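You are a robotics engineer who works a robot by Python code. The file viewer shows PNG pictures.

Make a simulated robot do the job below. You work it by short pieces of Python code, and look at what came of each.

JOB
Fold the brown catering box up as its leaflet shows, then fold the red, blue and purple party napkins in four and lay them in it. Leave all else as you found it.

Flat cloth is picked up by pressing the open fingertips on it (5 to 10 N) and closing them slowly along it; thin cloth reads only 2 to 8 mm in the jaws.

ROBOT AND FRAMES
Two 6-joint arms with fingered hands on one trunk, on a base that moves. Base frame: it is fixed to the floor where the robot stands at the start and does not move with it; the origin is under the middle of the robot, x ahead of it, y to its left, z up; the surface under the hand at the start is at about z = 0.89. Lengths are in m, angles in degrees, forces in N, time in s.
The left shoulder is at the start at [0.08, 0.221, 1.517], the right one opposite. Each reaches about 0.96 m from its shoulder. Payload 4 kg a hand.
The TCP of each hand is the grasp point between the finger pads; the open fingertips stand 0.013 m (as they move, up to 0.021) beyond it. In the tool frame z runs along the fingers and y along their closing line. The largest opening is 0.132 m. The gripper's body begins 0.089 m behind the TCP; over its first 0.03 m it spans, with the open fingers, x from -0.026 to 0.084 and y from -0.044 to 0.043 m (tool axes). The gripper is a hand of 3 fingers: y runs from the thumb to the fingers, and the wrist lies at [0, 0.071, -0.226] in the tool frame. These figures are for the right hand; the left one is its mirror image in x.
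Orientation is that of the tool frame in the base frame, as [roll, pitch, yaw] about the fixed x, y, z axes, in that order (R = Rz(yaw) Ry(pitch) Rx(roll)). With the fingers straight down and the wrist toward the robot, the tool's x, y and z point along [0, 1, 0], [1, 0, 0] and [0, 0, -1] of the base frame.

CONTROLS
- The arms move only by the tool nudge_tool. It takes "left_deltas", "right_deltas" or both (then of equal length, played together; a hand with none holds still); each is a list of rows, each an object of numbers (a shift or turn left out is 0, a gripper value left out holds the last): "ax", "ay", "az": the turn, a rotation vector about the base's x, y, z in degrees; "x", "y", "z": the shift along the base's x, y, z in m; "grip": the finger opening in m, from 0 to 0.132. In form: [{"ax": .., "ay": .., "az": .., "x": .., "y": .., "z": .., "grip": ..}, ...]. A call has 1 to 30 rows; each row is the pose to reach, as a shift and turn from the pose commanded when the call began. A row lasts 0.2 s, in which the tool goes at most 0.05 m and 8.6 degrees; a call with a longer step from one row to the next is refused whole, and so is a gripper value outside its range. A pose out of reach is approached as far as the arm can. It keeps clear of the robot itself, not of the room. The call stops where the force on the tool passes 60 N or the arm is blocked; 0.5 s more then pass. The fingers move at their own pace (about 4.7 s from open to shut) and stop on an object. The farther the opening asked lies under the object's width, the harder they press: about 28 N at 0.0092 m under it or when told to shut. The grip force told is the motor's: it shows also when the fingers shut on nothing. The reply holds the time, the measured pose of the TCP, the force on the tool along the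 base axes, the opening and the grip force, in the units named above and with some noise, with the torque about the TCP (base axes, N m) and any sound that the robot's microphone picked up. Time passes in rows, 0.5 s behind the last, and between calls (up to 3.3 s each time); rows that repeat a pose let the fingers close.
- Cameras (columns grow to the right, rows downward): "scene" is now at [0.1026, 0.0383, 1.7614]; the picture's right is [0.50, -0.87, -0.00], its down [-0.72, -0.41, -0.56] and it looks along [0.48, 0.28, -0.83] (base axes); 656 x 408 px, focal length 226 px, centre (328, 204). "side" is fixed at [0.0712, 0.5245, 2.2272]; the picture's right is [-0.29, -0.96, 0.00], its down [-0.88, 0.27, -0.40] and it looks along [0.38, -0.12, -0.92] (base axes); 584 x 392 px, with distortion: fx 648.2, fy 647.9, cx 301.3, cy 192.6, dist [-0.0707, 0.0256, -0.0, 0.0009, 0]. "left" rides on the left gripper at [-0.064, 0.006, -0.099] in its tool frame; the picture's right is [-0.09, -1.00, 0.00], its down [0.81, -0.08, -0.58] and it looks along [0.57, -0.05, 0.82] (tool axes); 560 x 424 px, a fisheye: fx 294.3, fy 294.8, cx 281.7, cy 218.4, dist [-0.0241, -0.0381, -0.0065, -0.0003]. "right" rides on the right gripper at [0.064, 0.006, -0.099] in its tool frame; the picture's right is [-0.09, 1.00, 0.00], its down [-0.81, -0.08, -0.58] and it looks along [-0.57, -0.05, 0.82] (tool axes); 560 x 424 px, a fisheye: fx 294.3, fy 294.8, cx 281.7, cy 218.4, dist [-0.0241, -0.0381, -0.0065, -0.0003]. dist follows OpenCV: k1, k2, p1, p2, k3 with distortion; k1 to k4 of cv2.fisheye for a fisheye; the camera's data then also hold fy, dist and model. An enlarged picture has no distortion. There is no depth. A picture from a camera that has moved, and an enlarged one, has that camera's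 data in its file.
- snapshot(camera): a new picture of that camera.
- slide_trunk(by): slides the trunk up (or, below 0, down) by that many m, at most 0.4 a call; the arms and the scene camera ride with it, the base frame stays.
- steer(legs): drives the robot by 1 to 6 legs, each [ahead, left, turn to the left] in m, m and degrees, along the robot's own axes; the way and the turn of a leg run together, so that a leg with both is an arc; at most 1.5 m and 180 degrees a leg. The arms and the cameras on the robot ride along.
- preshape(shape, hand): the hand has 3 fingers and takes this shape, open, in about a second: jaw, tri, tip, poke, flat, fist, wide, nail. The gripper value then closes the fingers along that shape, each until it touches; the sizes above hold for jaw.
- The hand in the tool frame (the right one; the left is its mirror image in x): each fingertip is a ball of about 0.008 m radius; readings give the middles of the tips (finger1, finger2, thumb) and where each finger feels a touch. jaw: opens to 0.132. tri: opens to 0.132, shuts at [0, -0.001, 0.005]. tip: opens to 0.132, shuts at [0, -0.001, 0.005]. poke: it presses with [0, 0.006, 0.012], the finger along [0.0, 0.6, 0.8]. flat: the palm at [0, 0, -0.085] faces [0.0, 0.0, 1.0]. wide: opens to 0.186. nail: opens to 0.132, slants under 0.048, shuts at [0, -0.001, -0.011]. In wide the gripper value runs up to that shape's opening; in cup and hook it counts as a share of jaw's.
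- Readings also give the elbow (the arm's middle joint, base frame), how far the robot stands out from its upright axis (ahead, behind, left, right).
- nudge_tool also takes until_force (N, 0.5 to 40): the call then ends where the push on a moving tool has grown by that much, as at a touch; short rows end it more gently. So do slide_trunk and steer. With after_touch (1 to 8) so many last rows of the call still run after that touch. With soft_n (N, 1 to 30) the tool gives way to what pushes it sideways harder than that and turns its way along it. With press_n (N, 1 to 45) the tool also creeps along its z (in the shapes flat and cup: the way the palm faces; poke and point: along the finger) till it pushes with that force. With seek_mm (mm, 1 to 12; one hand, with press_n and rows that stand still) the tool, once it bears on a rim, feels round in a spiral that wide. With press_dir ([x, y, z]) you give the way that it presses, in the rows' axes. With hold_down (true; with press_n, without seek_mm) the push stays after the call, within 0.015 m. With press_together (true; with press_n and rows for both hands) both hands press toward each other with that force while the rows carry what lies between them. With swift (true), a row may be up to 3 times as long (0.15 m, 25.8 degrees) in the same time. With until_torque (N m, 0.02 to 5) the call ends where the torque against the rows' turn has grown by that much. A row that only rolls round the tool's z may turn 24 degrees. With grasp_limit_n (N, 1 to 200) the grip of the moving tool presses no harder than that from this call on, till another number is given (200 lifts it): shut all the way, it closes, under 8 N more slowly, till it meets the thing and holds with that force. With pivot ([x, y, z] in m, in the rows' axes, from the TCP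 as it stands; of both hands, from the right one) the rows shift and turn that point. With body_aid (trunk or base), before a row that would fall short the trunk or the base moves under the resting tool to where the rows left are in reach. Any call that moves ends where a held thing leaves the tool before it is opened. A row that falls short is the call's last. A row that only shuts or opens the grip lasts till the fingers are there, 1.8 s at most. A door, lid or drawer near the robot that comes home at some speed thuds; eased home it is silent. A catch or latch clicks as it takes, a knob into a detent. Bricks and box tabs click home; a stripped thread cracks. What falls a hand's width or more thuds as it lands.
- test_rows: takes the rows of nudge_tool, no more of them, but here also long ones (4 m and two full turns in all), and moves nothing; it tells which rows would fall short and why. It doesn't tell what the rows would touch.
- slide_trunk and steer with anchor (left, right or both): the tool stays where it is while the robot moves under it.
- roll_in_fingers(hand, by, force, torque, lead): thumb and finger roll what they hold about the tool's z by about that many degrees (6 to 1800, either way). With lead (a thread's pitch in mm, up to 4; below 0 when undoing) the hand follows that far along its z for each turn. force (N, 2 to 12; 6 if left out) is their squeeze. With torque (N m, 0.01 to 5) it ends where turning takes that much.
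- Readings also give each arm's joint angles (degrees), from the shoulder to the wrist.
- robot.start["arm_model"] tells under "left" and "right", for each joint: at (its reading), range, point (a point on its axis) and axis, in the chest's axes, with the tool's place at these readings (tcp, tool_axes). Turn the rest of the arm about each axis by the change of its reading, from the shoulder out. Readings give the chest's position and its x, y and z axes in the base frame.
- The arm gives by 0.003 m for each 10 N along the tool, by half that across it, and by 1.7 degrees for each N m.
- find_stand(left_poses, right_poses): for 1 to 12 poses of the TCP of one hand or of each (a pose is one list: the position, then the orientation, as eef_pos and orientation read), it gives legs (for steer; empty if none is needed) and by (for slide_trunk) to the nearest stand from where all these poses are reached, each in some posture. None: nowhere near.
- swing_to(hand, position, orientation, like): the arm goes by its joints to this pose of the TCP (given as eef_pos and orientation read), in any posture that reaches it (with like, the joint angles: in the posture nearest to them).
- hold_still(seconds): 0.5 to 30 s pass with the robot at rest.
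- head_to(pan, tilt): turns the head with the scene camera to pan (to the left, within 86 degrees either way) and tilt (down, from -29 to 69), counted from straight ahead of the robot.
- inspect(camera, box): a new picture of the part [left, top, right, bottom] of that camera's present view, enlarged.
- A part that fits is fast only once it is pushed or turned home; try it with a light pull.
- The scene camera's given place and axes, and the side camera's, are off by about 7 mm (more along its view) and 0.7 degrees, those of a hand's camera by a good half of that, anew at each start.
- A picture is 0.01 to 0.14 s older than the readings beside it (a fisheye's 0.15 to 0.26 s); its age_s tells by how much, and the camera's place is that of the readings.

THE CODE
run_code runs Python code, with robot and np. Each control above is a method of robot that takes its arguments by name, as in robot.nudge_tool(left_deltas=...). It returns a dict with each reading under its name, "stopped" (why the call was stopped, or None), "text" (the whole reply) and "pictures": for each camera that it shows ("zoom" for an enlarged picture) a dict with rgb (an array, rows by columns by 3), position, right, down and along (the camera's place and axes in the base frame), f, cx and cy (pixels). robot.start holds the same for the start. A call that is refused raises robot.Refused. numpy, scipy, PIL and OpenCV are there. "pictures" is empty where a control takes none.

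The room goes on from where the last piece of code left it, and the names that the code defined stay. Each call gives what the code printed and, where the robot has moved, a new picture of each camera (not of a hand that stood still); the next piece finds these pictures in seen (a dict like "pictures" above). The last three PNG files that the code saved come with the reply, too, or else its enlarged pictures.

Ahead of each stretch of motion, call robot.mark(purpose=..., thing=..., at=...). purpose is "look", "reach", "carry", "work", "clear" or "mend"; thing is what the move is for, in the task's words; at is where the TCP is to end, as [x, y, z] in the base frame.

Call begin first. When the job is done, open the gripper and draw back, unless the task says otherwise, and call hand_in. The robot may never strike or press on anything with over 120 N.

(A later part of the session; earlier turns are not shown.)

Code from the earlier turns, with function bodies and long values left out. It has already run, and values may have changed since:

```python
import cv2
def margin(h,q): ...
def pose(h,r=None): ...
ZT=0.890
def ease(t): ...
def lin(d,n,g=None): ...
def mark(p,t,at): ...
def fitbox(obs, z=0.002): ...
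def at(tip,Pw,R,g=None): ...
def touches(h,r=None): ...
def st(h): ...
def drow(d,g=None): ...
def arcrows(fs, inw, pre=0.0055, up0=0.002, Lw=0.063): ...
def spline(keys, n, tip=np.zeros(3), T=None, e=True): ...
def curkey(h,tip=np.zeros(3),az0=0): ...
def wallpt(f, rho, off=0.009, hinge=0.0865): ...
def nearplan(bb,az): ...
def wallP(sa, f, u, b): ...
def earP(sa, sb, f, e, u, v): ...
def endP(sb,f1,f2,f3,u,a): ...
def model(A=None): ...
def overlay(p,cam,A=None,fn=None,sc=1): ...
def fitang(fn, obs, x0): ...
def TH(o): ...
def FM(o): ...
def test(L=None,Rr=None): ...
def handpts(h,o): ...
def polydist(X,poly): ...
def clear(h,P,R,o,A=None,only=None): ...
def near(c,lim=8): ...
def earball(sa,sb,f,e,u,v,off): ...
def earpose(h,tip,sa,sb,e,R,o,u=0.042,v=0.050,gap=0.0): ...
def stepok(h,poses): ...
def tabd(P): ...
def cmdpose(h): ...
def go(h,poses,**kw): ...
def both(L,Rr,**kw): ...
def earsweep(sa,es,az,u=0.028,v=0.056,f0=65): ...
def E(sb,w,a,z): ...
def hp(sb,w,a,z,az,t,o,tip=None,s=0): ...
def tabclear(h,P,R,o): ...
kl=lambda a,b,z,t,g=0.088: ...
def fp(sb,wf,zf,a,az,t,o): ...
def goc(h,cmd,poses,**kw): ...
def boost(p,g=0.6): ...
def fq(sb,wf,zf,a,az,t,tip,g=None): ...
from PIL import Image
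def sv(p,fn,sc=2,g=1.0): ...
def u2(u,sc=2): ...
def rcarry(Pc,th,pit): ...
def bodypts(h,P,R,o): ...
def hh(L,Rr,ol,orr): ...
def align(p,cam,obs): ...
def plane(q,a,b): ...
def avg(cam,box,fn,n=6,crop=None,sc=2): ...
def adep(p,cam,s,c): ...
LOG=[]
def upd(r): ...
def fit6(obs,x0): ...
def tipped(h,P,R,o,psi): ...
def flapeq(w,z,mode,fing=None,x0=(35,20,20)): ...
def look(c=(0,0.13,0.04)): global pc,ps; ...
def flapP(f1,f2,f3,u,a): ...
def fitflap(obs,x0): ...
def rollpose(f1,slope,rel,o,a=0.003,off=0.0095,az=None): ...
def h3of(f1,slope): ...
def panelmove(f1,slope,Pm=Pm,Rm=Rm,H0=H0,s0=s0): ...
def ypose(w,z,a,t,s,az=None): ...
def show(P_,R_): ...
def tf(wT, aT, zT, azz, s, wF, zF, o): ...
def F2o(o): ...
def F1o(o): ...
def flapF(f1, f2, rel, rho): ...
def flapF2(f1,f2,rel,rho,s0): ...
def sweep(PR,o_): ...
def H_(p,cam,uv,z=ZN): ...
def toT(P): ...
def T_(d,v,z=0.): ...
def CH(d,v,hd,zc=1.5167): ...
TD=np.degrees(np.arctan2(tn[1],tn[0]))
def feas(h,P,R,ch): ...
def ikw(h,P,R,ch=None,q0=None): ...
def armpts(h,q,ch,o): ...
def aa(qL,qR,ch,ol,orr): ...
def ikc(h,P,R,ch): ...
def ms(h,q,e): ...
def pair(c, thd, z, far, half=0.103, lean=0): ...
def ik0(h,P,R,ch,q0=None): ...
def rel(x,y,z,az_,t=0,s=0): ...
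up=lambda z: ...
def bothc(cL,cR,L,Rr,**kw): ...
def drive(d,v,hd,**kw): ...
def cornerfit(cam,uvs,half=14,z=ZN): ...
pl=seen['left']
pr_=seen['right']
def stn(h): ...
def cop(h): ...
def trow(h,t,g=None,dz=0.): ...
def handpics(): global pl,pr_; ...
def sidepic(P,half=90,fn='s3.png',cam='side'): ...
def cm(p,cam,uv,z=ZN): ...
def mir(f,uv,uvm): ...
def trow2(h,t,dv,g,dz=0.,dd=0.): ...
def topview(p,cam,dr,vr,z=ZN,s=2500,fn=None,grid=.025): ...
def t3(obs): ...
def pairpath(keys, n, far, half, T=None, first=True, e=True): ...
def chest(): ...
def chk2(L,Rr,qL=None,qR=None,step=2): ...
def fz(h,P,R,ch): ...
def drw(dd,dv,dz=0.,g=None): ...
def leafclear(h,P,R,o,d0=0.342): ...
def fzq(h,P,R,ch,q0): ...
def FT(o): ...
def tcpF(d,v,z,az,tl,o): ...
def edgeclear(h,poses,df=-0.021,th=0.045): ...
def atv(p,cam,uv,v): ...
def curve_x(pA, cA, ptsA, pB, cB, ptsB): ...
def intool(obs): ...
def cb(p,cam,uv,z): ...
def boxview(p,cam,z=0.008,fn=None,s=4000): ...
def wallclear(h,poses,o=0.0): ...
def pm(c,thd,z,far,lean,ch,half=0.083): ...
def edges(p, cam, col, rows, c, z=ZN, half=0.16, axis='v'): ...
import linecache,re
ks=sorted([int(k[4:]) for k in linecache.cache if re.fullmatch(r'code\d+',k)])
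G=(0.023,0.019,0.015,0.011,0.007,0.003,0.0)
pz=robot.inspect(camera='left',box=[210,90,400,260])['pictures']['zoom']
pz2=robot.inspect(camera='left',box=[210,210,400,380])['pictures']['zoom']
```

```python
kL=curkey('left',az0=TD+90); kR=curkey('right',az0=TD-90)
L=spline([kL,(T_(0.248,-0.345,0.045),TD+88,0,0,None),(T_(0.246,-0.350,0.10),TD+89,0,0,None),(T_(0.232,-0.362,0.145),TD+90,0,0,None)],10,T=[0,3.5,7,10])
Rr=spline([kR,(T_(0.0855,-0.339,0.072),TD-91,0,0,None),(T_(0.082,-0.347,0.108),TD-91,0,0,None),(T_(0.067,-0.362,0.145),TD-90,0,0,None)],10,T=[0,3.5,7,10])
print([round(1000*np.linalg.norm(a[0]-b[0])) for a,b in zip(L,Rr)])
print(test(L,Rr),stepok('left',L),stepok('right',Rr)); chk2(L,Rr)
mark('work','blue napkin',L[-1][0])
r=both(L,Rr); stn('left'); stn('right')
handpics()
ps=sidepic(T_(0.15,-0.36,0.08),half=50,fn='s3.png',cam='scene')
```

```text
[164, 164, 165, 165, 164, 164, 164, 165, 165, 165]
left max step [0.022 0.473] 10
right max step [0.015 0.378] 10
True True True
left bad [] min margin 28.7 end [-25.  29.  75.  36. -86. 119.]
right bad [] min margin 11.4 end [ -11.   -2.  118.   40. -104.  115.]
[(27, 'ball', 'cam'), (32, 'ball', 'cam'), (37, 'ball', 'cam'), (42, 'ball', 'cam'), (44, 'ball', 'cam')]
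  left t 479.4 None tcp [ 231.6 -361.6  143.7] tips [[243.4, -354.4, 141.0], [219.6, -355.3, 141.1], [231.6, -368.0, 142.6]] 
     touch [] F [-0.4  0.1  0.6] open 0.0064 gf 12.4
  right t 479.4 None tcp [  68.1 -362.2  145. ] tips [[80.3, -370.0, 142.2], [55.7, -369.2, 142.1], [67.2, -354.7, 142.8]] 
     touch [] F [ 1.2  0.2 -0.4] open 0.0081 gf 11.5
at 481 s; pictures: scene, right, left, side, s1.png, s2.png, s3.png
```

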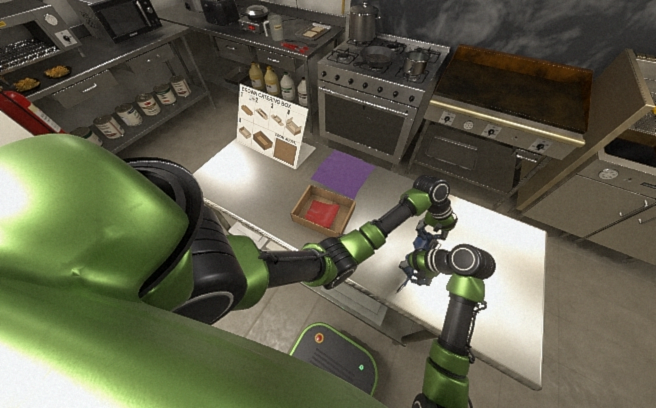

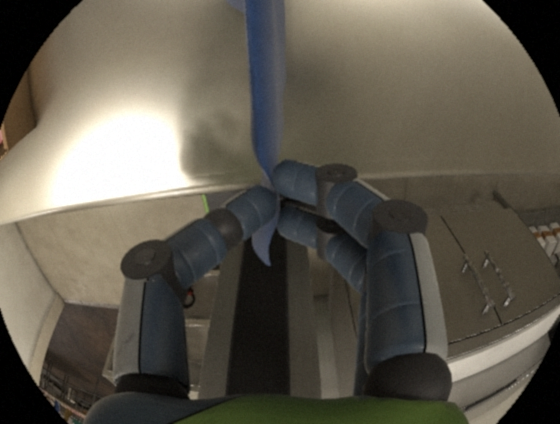

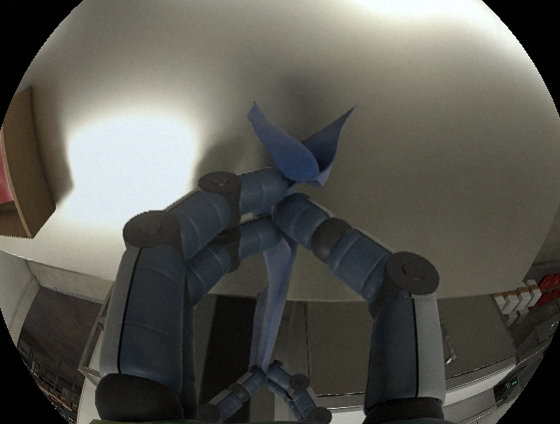

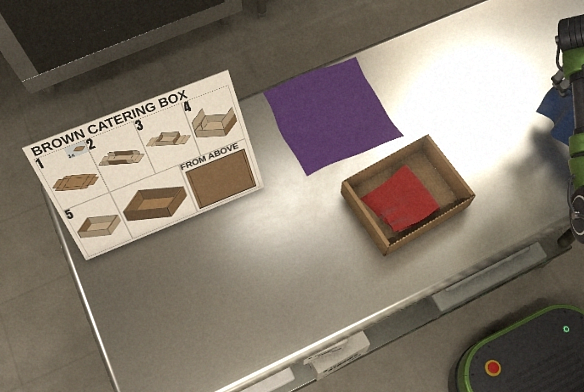

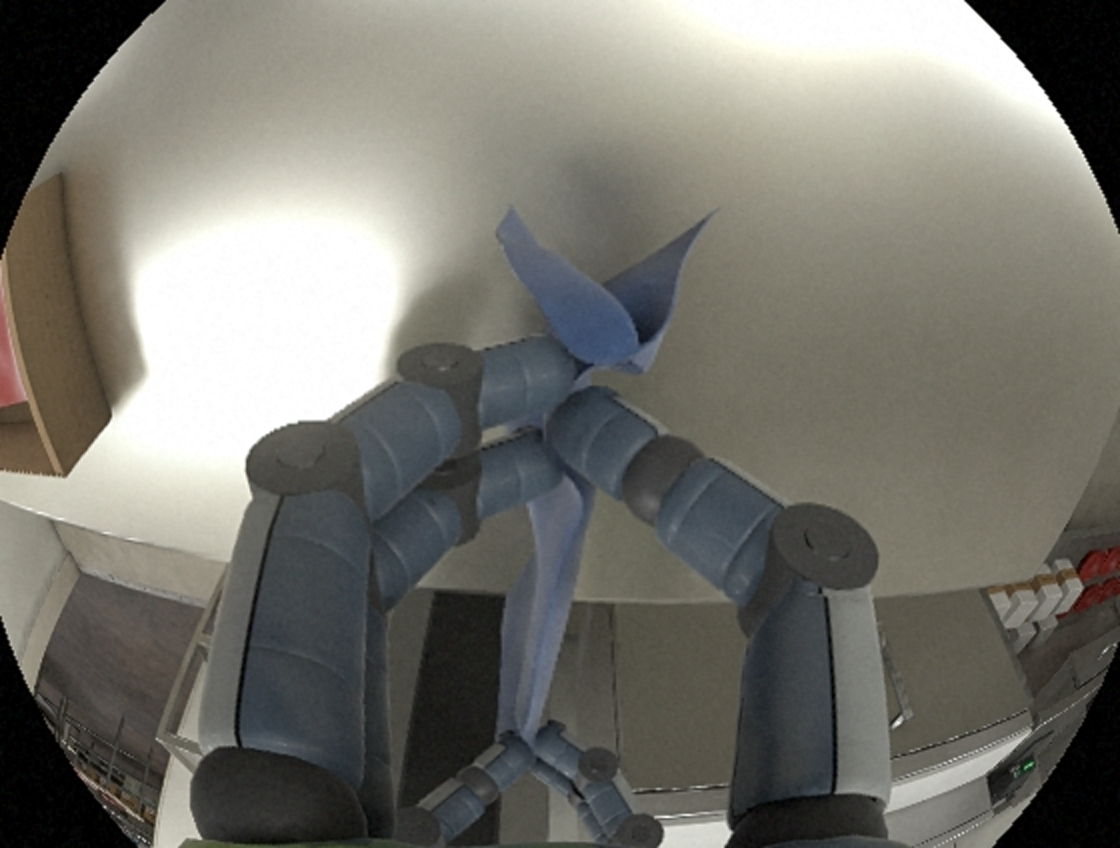

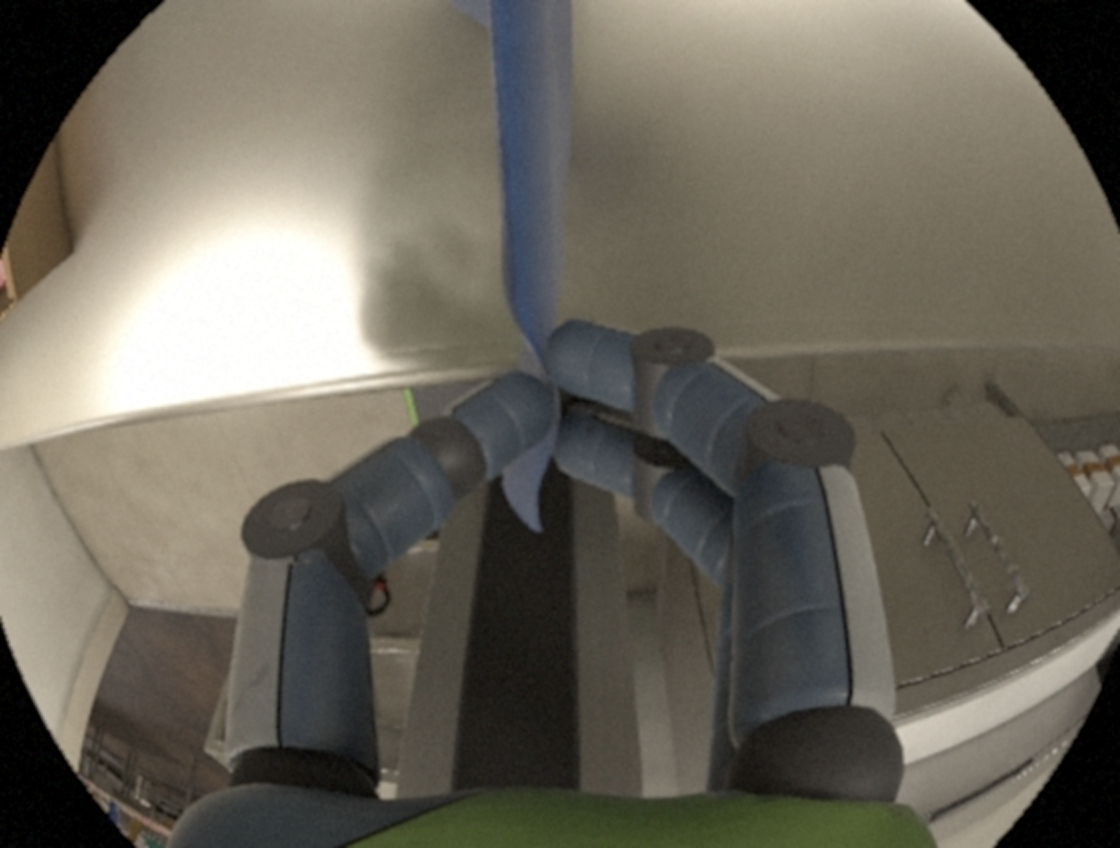

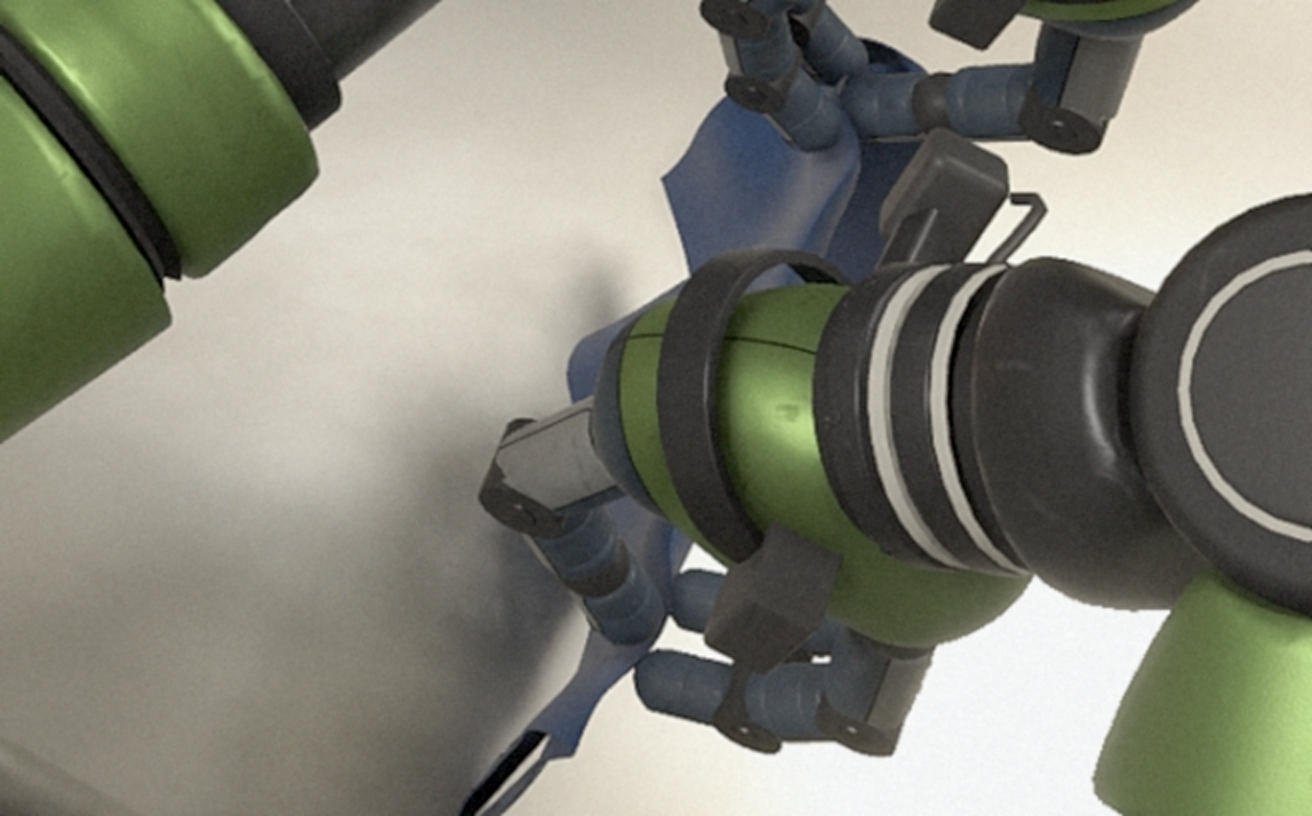

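```python
psd=sidepic(T_(0.17,-0.33,0.08),half=55,fn='s1.png',cam='side')
ps=sidepic(T_(0.12,-0.36,0.07),half=45,fn='s2.png',cam='scene')
pz=robot.inspect(camera='left',box=[220,80,380,220])['pictures']['zoom']
Image.fromarray(cv2.resize(boost(pz,0.6),None,fx=2,fy=2,interpolation=cv2.INTER_CUBIC)).save('s3.png')
```

```text
at 481 s; pictures: s1.png, s2.png, s3.png
```

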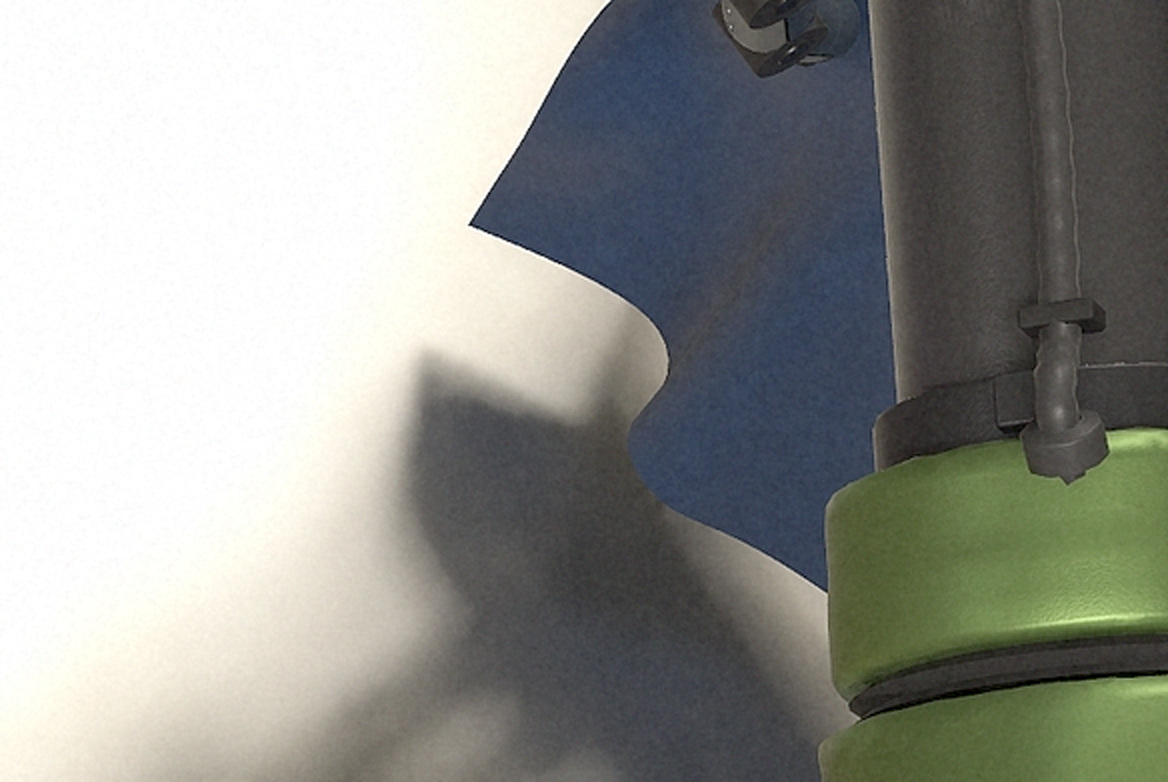

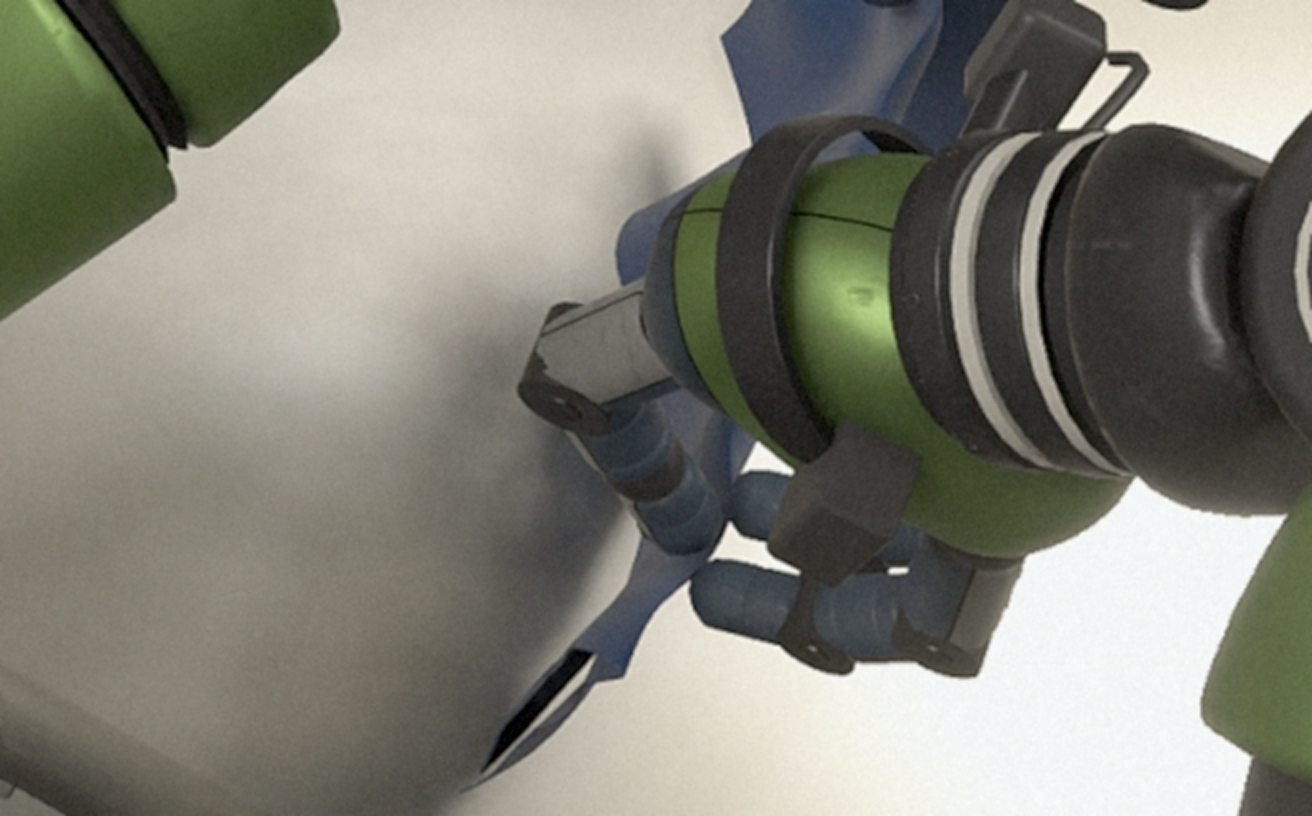

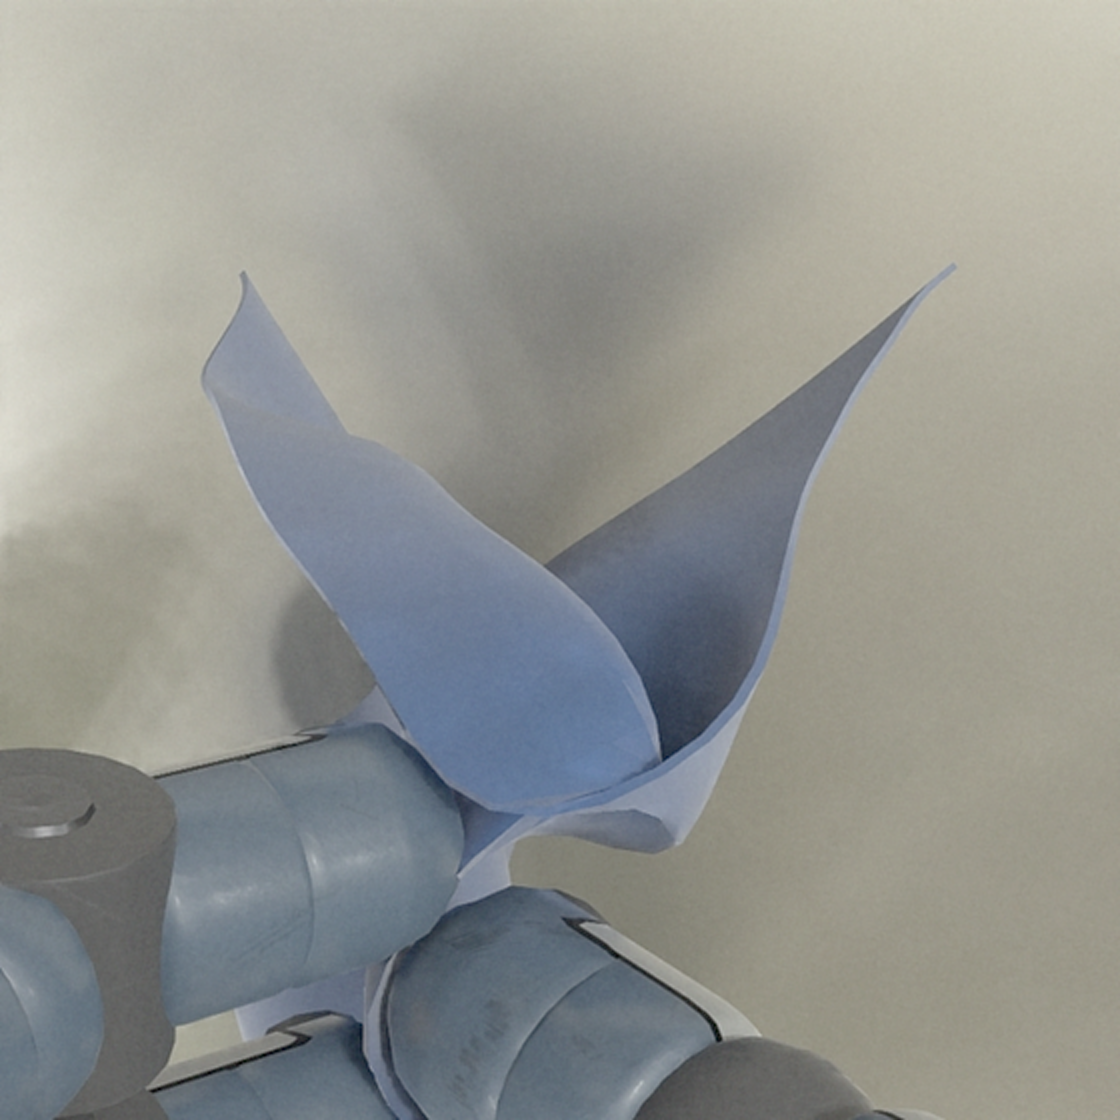

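```python
print(t3([(pz,'left',(243,272)),(psd,'side',(469,225)),(ps,'scene',(722,37))]))
print(t3([(pz,'left',(243,272)),(psd,'side',(469,225))]))
for z in (0.02,0.03,0.04,0.05): print(z,cm(pz,'left',(243,272),ZT+z),cm(pz,'left',(955,265),ZT+z),cm(ps,'scene',(460,790),ZT+z),cm(ps,'scene',(483,770),ZT+z))
for z in (0.12,0.13,0.14,0.15): print(z,cm(ps,'scene',(625,673),ZT+z),cm(pr_,'right',(540,532),ZT+z))
print(t3([(pr_,'right',(540,532)),(ps,'scene',(625,673))]))
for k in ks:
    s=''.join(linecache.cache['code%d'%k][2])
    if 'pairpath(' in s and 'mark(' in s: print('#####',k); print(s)
```

```text
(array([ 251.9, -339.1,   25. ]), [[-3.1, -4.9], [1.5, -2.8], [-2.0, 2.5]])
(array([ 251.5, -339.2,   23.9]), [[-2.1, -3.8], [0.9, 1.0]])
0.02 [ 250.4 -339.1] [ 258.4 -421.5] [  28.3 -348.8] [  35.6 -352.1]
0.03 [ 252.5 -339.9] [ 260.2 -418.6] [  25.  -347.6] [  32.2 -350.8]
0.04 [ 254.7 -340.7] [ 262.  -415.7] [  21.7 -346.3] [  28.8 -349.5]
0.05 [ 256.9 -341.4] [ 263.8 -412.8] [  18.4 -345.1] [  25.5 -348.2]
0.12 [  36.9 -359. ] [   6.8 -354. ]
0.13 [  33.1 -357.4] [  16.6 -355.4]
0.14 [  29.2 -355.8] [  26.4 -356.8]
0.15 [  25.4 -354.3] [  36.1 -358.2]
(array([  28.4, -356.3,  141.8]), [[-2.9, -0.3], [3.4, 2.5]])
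at 481 s; pictures: none, as the robot has not moved
```

```python
print(len(ks),ks[:5])
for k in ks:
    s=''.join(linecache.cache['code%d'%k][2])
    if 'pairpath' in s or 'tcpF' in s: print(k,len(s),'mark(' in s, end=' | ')
for l in LOG[-62:-14]:
    print(l['clock'],l['stopped'],(1000*toT(np.array(l['left_eef_pos']))).round(0),l['left_orientation'],l['left_opening'],'|',(1000*toT(np.array(l['right_eef_pos']))).round(0),l['right_opening'])
```

```text
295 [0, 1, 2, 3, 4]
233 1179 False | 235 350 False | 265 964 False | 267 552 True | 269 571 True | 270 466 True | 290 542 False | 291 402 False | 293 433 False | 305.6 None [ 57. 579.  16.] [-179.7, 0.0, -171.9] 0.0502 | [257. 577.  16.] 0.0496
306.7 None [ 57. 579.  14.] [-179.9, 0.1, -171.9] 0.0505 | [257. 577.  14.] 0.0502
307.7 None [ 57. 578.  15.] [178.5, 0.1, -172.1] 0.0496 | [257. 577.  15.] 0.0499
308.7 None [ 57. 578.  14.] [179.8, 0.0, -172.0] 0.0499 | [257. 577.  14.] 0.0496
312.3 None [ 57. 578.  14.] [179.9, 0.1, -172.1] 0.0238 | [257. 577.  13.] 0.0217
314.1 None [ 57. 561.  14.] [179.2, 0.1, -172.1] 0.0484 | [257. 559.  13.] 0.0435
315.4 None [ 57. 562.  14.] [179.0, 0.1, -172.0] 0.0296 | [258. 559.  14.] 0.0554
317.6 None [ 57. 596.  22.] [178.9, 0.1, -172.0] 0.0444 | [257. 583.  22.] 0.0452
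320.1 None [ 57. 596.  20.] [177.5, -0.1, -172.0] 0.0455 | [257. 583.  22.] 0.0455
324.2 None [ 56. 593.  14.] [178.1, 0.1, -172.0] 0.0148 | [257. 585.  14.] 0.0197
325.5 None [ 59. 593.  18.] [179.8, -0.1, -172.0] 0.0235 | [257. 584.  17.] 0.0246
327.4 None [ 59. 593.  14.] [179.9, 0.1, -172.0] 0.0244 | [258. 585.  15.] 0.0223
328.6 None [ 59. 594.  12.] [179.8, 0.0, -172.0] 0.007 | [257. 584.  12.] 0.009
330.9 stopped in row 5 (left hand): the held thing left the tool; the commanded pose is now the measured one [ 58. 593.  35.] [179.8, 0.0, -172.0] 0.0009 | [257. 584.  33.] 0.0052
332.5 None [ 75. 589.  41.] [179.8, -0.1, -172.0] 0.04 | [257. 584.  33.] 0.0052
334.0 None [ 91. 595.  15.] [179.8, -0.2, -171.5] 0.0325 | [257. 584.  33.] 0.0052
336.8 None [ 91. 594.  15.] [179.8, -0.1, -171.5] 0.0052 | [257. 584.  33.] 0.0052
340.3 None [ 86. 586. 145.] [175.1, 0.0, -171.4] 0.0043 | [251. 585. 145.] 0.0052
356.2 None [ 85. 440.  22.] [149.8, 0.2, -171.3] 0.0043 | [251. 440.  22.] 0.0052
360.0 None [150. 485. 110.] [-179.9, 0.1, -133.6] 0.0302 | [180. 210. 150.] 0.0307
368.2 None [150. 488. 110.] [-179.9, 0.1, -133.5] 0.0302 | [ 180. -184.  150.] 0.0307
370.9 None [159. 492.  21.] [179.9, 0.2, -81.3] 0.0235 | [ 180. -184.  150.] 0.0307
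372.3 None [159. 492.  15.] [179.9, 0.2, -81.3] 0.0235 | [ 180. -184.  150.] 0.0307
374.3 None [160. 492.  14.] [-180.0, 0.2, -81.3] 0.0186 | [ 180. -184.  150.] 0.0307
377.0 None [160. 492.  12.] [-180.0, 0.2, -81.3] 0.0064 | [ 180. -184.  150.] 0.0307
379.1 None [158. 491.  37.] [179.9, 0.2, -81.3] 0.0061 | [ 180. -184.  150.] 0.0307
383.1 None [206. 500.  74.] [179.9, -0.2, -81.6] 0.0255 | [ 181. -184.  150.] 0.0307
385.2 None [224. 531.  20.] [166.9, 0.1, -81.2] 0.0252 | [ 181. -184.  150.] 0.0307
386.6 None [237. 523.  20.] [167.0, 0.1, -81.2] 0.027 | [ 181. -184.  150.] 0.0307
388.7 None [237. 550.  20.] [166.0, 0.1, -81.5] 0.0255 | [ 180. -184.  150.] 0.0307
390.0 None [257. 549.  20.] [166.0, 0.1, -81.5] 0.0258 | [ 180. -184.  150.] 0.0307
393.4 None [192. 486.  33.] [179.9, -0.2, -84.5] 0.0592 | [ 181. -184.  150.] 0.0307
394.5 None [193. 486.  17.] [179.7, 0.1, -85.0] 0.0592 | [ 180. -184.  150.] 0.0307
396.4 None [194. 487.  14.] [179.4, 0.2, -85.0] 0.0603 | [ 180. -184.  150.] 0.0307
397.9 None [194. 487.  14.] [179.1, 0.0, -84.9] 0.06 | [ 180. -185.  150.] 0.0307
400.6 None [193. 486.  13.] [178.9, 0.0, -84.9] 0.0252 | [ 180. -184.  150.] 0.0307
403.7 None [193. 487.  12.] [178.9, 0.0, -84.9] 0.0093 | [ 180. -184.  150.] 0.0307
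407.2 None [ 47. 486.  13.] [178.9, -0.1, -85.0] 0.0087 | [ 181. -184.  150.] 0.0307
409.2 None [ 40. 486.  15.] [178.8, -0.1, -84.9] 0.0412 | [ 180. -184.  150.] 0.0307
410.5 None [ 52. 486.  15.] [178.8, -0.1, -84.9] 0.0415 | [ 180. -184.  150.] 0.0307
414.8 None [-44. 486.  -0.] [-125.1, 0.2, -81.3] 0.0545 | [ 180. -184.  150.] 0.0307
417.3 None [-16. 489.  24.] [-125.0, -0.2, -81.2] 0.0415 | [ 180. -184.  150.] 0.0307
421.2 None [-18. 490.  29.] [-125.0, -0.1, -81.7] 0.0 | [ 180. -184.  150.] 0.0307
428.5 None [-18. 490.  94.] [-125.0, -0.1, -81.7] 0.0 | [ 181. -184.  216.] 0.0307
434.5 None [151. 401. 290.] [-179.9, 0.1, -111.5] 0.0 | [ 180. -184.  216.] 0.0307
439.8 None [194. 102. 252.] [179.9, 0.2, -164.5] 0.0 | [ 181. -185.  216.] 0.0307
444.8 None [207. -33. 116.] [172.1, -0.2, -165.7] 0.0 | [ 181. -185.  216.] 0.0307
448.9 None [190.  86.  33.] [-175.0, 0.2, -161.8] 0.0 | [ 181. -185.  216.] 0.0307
at 481 s; pictures: none, as the robot has not moved
```

```python
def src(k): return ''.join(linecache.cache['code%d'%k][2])
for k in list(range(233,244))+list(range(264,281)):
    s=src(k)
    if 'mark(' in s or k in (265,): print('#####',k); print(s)
```

```text
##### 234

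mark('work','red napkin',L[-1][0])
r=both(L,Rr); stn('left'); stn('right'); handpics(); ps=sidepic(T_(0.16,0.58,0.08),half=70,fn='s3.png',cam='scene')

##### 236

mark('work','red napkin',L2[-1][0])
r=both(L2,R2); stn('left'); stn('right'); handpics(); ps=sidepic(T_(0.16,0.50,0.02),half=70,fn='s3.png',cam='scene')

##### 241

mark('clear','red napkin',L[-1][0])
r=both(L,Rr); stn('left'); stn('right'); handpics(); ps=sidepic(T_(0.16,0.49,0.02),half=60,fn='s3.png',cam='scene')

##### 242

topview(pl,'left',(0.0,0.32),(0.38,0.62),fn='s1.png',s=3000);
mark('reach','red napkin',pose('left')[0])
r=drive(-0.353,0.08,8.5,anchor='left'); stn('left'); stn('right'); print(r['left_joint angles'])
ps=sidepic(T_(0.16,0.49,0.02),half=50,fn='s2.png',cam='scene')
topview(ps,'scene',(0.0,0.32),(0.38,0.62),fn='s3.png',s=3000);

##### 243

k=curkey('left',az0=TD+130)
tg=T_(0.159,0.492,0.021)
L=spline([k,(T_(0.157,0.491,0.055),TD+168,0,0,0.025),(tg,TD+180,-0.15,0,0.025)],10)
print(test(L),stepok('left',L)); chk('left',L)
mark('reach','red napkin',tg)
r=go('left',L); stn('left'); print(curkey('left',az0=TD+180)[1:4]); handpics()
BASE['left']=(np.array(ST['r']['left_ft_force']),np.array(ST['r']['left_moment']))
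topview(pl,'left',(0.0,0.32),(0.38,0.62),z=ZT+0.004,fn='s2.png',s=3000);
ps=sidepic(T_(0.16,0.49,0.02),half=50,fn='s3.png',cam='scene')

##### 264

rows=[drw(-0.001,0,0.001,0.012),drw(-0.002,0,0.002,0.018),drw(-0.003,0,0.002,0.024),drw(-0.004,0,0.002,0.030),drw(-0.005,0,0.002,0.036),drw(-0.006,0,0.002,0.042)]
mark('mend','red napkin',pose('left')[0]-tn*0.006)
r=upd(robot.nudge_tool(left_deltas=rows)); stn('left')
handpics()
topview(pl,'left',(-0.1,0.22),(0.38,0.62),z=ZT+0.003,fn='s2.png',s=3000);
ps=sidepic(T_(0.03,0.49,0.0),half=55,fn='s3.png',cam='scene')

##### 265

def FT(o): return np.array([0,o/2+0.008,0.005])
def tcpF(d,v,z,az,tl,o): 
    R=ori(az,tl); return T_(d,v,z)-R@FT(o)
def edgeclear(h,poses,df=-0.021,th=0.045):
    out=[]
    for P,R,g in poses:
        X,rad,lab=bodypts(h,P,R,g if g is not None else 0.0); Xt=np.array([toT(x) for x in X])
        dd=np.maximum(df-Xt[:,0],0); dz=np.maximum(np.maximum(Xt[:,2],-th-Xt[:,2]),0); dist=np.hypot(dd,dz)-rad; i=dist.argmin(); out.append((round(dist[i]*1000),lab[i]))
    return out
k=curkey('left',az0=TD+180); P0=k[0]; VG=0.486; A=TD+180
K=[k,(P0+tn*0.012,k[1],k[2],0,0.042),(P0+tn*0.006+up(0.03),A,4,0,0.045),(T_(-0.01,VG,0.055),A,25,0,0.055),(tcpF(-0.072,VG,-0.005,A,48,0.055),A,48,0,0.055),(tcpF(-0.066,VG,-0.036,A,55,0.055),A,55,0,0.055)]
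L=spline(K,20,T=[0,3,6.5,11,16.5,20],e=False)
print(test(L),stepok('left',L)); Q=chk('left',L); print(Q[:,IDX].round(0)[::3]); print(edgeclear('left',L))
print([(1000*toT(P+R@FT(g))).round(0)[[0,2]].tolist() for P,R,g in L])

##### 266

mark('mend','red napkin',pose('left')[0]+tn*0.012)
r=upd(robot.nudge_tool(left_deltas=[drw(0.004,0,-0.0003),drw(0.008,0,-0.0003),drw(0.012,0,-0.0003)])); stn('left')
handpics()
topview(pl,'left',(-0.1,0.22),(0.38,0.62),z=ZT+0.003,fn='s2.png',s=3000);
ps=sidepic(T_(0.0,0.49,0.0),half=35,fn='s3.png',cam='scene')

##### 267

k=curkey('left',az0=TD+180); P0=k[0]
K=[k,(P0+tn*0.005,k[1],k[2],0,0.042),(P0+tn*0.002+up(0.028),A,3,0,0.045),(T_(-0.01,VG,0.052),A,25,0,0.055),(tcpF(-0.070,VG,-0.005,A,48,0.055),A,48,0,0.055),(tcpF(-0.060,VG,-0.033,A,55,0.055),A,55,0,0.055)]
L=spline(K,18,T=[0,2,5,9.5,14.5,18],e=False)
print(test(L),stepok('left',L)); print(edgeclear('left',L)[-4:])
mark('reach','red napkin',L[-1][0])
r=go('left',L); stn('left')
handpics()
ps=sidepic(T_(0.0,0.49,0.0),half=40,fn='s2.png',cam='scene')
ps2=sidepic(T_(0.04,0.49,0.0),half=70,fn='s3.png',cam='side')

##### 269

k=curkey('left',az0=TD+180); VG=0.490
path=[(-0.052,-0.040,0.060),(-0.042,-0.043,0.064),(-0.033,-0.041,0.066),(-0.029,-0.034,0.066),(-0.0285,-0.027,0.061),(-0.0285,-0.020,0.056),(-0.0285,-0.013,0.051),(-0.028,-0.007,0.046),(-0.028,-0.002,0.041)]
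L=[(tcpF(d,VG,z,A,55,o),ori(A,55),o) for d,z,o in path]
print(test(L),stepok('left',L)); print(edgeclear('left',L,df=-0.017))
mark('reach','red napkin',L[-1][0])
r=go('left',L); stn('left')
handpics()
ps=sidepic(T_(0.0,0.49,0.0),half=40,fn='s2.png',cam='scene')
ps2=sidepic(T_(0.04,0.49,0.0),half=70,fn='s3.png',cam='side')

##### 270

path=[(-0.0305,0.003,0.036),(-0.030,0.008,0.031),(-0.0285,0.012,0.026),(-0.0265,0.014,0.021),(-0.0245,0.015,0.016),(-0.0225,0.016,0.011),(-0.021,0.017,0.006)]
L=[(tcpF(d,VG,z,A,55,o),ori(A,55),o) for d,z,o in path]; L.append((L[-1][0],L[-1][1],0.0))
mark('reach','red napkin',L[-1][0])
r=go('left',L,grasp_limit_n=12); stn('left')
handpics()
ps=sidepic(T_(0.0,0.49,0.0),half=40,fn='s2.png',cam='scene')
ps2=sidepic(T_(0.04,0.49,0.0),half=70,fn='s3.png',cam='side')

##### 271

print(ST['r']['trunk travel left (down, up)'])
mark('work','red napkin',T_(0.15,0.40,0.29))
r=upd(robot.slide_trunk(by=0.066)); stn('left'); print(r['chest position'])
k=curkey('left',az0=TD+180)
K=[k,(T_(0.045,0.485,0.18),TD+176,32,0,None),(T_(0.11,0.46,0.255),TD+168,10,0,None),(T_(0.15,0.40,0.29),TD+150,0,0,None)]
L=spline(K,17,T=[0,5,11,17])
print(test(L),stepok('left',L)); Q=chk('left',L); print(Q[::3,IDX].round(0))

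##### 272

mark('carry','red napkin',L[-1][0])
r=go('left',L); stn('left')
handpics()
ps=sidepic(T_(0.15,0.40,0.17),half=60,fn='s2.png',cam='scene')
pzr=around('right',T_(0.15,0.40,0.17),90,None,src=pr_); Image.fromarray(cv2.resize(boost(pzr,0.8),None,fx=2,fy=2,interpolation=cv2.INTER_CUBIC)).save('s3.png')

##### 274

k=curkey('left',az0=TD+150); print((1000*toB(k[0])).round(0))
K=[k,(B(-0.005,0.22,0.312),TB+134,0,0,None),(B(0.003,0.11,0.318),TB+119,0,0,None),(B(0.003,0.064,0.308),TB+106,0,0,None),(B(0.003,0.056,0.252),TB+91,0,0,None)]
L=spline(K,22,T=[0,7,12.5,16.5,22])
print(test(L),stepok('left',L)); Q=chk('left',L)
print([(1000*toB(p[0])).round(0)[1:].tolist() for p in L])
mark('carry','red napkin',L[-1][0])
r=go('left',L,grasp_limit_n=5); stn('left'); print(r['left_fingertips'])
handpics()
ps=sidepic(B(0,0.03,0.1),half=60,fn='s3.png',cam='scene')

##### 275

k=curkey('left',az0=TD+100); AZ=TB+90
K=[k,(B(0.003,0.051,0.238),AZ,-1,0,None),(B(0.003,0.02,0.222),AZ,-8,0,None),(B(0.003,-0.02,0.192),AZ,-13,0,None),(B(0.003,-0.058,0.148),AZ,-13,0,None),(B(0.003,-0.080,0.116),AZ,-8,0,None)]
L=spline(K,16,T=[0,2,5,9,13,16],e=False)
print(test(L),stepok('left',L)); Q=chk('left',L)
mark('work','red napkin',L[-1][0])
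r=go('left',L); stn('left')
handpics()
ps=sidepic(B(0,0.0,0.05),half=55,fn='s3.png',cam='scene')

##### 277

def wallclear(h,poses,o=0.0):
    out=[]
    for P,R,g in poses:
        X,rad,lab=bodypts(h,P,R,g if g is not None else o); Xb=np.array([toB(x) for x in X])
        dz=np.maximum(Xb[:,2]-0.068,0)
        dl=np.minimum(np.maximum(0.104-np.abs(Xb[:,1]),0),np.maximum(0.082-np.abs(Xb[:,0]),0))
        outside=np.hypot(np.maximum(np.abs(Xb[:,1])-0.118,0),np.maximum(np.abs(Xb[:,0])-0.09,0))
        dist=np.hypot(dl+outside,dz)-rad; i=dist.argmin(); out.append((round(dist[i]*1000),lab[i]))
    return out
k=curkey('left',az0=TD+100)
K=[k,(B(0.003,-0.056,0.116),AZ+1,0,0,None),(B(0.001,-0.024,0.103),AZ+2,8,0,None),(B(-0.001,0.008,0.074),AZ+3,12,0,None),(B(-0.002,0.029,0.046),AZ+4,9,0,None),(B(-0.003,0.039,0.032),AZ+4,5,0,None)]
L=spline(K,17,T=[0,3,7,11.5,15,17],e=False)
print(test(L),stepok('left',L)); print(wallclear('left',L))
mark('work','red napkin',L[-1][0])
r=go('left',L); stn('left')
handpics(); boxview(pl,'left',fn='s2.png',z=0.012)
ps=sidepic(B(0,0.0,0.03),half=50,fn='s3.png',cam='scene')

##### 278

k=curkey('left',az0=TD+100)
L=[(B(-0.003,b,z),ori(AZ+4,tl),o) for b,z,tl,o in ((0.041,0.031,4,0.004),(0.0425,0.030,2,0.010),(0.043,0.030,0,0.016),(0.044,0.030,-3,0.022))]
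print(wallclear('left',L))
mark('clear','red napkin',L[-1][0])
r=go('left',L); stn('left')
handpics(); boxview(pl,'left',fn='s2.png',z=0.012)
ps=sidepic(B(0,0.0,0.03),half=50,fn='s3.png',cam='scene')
at 481 s; pictures: none, as the robot has not moved
```

```python
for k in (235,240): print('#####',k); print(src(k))
topview(pr_,'right',(-0.08,0.06),(-0.50,-0.18),z=ZT,fn='s1.png',s=3500,grid=0.01);
ps=sidepic(T_(0.0,-0.30,0.0),half=50,fn='s3.png',cam='scene')
topview(ps,'scene',(-0.10,0.06),(-0.50,-0.12),z=ZT,fn='s2.png',s=3000,grid=0.01);
```

```text
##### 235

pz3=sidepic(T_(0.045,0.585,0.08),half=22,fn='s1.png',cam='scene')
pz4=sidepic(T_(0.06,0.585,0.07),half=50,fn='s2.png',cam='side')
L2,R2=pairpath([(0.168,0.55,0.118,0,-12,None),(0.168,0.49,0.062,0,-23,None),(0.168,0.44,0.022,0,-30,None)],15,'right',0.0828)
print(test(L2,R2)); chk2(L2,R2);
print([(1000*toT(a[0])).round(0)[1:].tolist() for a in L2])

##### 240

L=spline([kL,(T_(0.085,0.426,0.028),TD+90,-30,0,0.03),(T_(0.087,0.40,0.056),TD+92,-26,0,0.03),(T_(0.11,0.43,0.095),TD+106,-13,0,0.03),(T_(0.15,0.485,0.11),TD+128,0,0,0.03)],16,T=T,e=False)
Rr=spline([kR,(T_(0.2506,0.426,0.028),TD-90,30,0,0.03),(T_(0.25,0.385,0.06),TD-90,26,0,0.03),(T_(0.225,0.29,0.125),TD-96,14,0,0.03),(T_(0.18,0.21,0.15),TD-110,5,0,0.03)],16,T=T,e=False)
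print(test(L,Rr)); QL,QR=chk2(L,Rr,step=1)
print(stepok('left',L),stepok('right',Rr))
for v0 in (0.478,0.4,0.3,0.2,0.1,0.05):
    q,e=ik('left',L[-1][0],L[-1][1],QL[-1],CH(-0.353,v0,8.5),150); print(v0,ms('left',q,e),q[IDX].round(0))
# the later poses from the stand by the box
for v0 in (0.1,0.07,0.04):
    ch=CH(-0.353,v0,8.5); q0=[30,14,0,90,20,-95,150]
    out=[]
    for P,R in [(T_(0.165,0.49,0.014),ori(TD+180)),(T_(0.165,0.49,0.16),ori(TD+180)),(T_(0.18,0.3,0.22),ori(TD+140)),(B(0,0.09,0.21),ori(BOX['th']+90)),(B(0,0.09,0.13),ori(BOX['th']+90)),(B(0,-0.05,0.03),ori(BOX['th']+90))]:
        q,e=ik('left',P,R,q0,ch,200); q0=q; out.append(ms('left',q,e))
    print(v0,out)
at 481 s; pictures: s1.png, s3.png, s2.png
```

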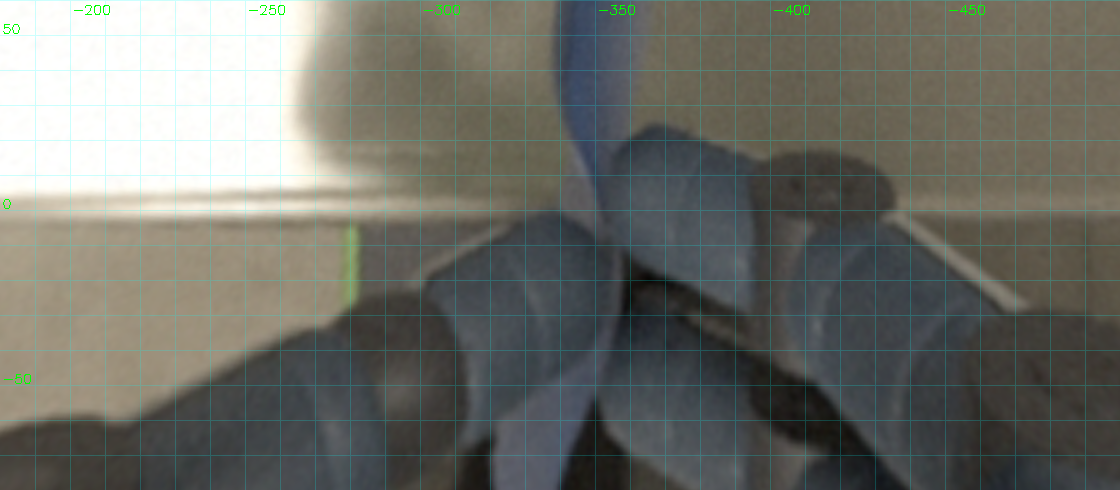

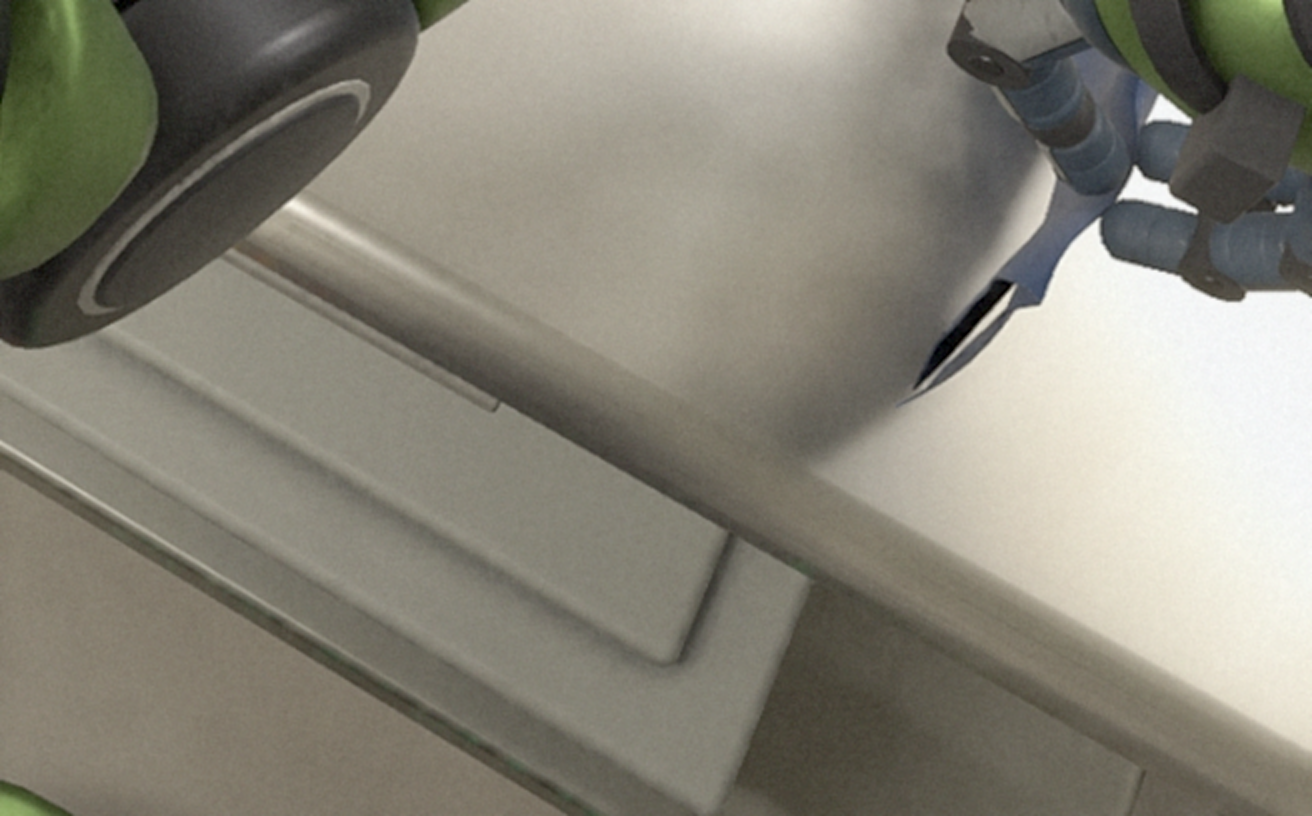

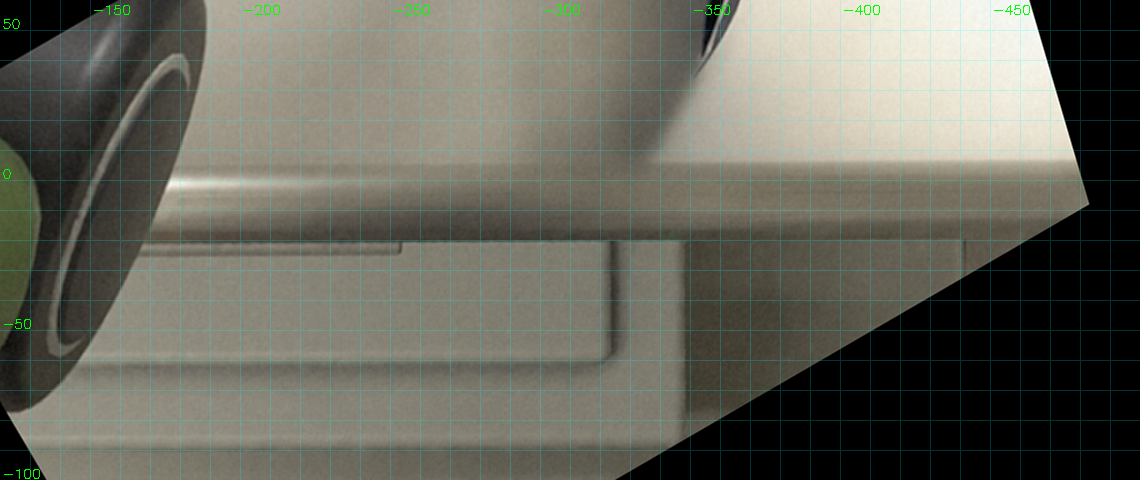

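```python
keys=[(0.105,-0.415,0.147,0,0,None),(0.081,-0.425,0.140,0,5,None),(0.081,-0.385,0.116,0,12,None),(0.081,-0.34,0.095,0,18,None),(0.081,-0.295,0.060,0,24,None),(0.081,-0.258,0.022,0,30,None)]
L2,R2=pairpath(keys,26,'left',0.083,T=[0,5,8.5,12.5,16.5,21,26],e=False)
print(test(L2,R2),stepok('left',L2),stepok('right',R2)); QL,QR=chk2(L2,R2)
print([(1000*toT(a[0])).round(0).tolist() for a in R2])
print([round(margin('right',q)) for q in QR])
```

```text
left max step [0.018 1.858] 26
right max step [0.018 1.883] 26
True True True
left bad [] min margin 29.3 end [ -3.  10.  72.  71. -84.  84.]
right bad [] min margin 5.8 end [-47.   3.  93.   7. -89. 137.]
[(43, 'ball', 'cam'), (45, 'ball', 'cam'), (45, 'ball', 'cam'), (45, 'ball', 'cam'), (45, 'ball', 'cam'), (45, 'ball', 'cam'), (45, 'ball', 'cam'), (45, 'ball', 'cam'), (45, 'ball', 'cam'), (45, 'ball', 'cam'), (45, 'ball', 'cam'), (45, 'ball', 'cam'), (40, 'fore', 'ball2')]
[[58.0, -377.0, 146.0], [48.0, -389.0, 147.0], [39.0, -400.0, 147.0], [30.0, -409.0, 147.0], [22.0, -415.0, 147.0], [14.0, -419.0, 146.0], [6.0, -423.0, 144.0], [-0.0, -425.0, 141.0], [-3.0, -424.0, 138.0], [-3.0, -416.0, 133.0], [-3.0, -404.0, 126.0], [-2.0, -391.0, 119.0], [-2.0, -380.0, 113.0], [-2.0, -368.0, 108.0], [-2.0, -357.0, 103.0], [-2.0, -345.0, 98.0], [-2.0, -335.0, 92.0], [-2.0, -324.0, 84.0], [-2.0, -314.0, 76.0], [-2.0, -304.0, 68.0], [-2.0, -295.0, 60.0], [-2.0, -287.0, 52.0], [-2.0, -279.0, 45.0], [-2.0, -271.0, 37.0], [-2.0, -264.0, 30.0], [-2.0, -258.0, 22.0]]
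[10, 9, 8, 7, 6, 6, 6, 6, 7, 8, 10, 12, 14, 15, 16, 17, 18, 19, 20, 21, 22, 23, 24, 25, 25, 26]
at 481 s; pictures: scene, side
```

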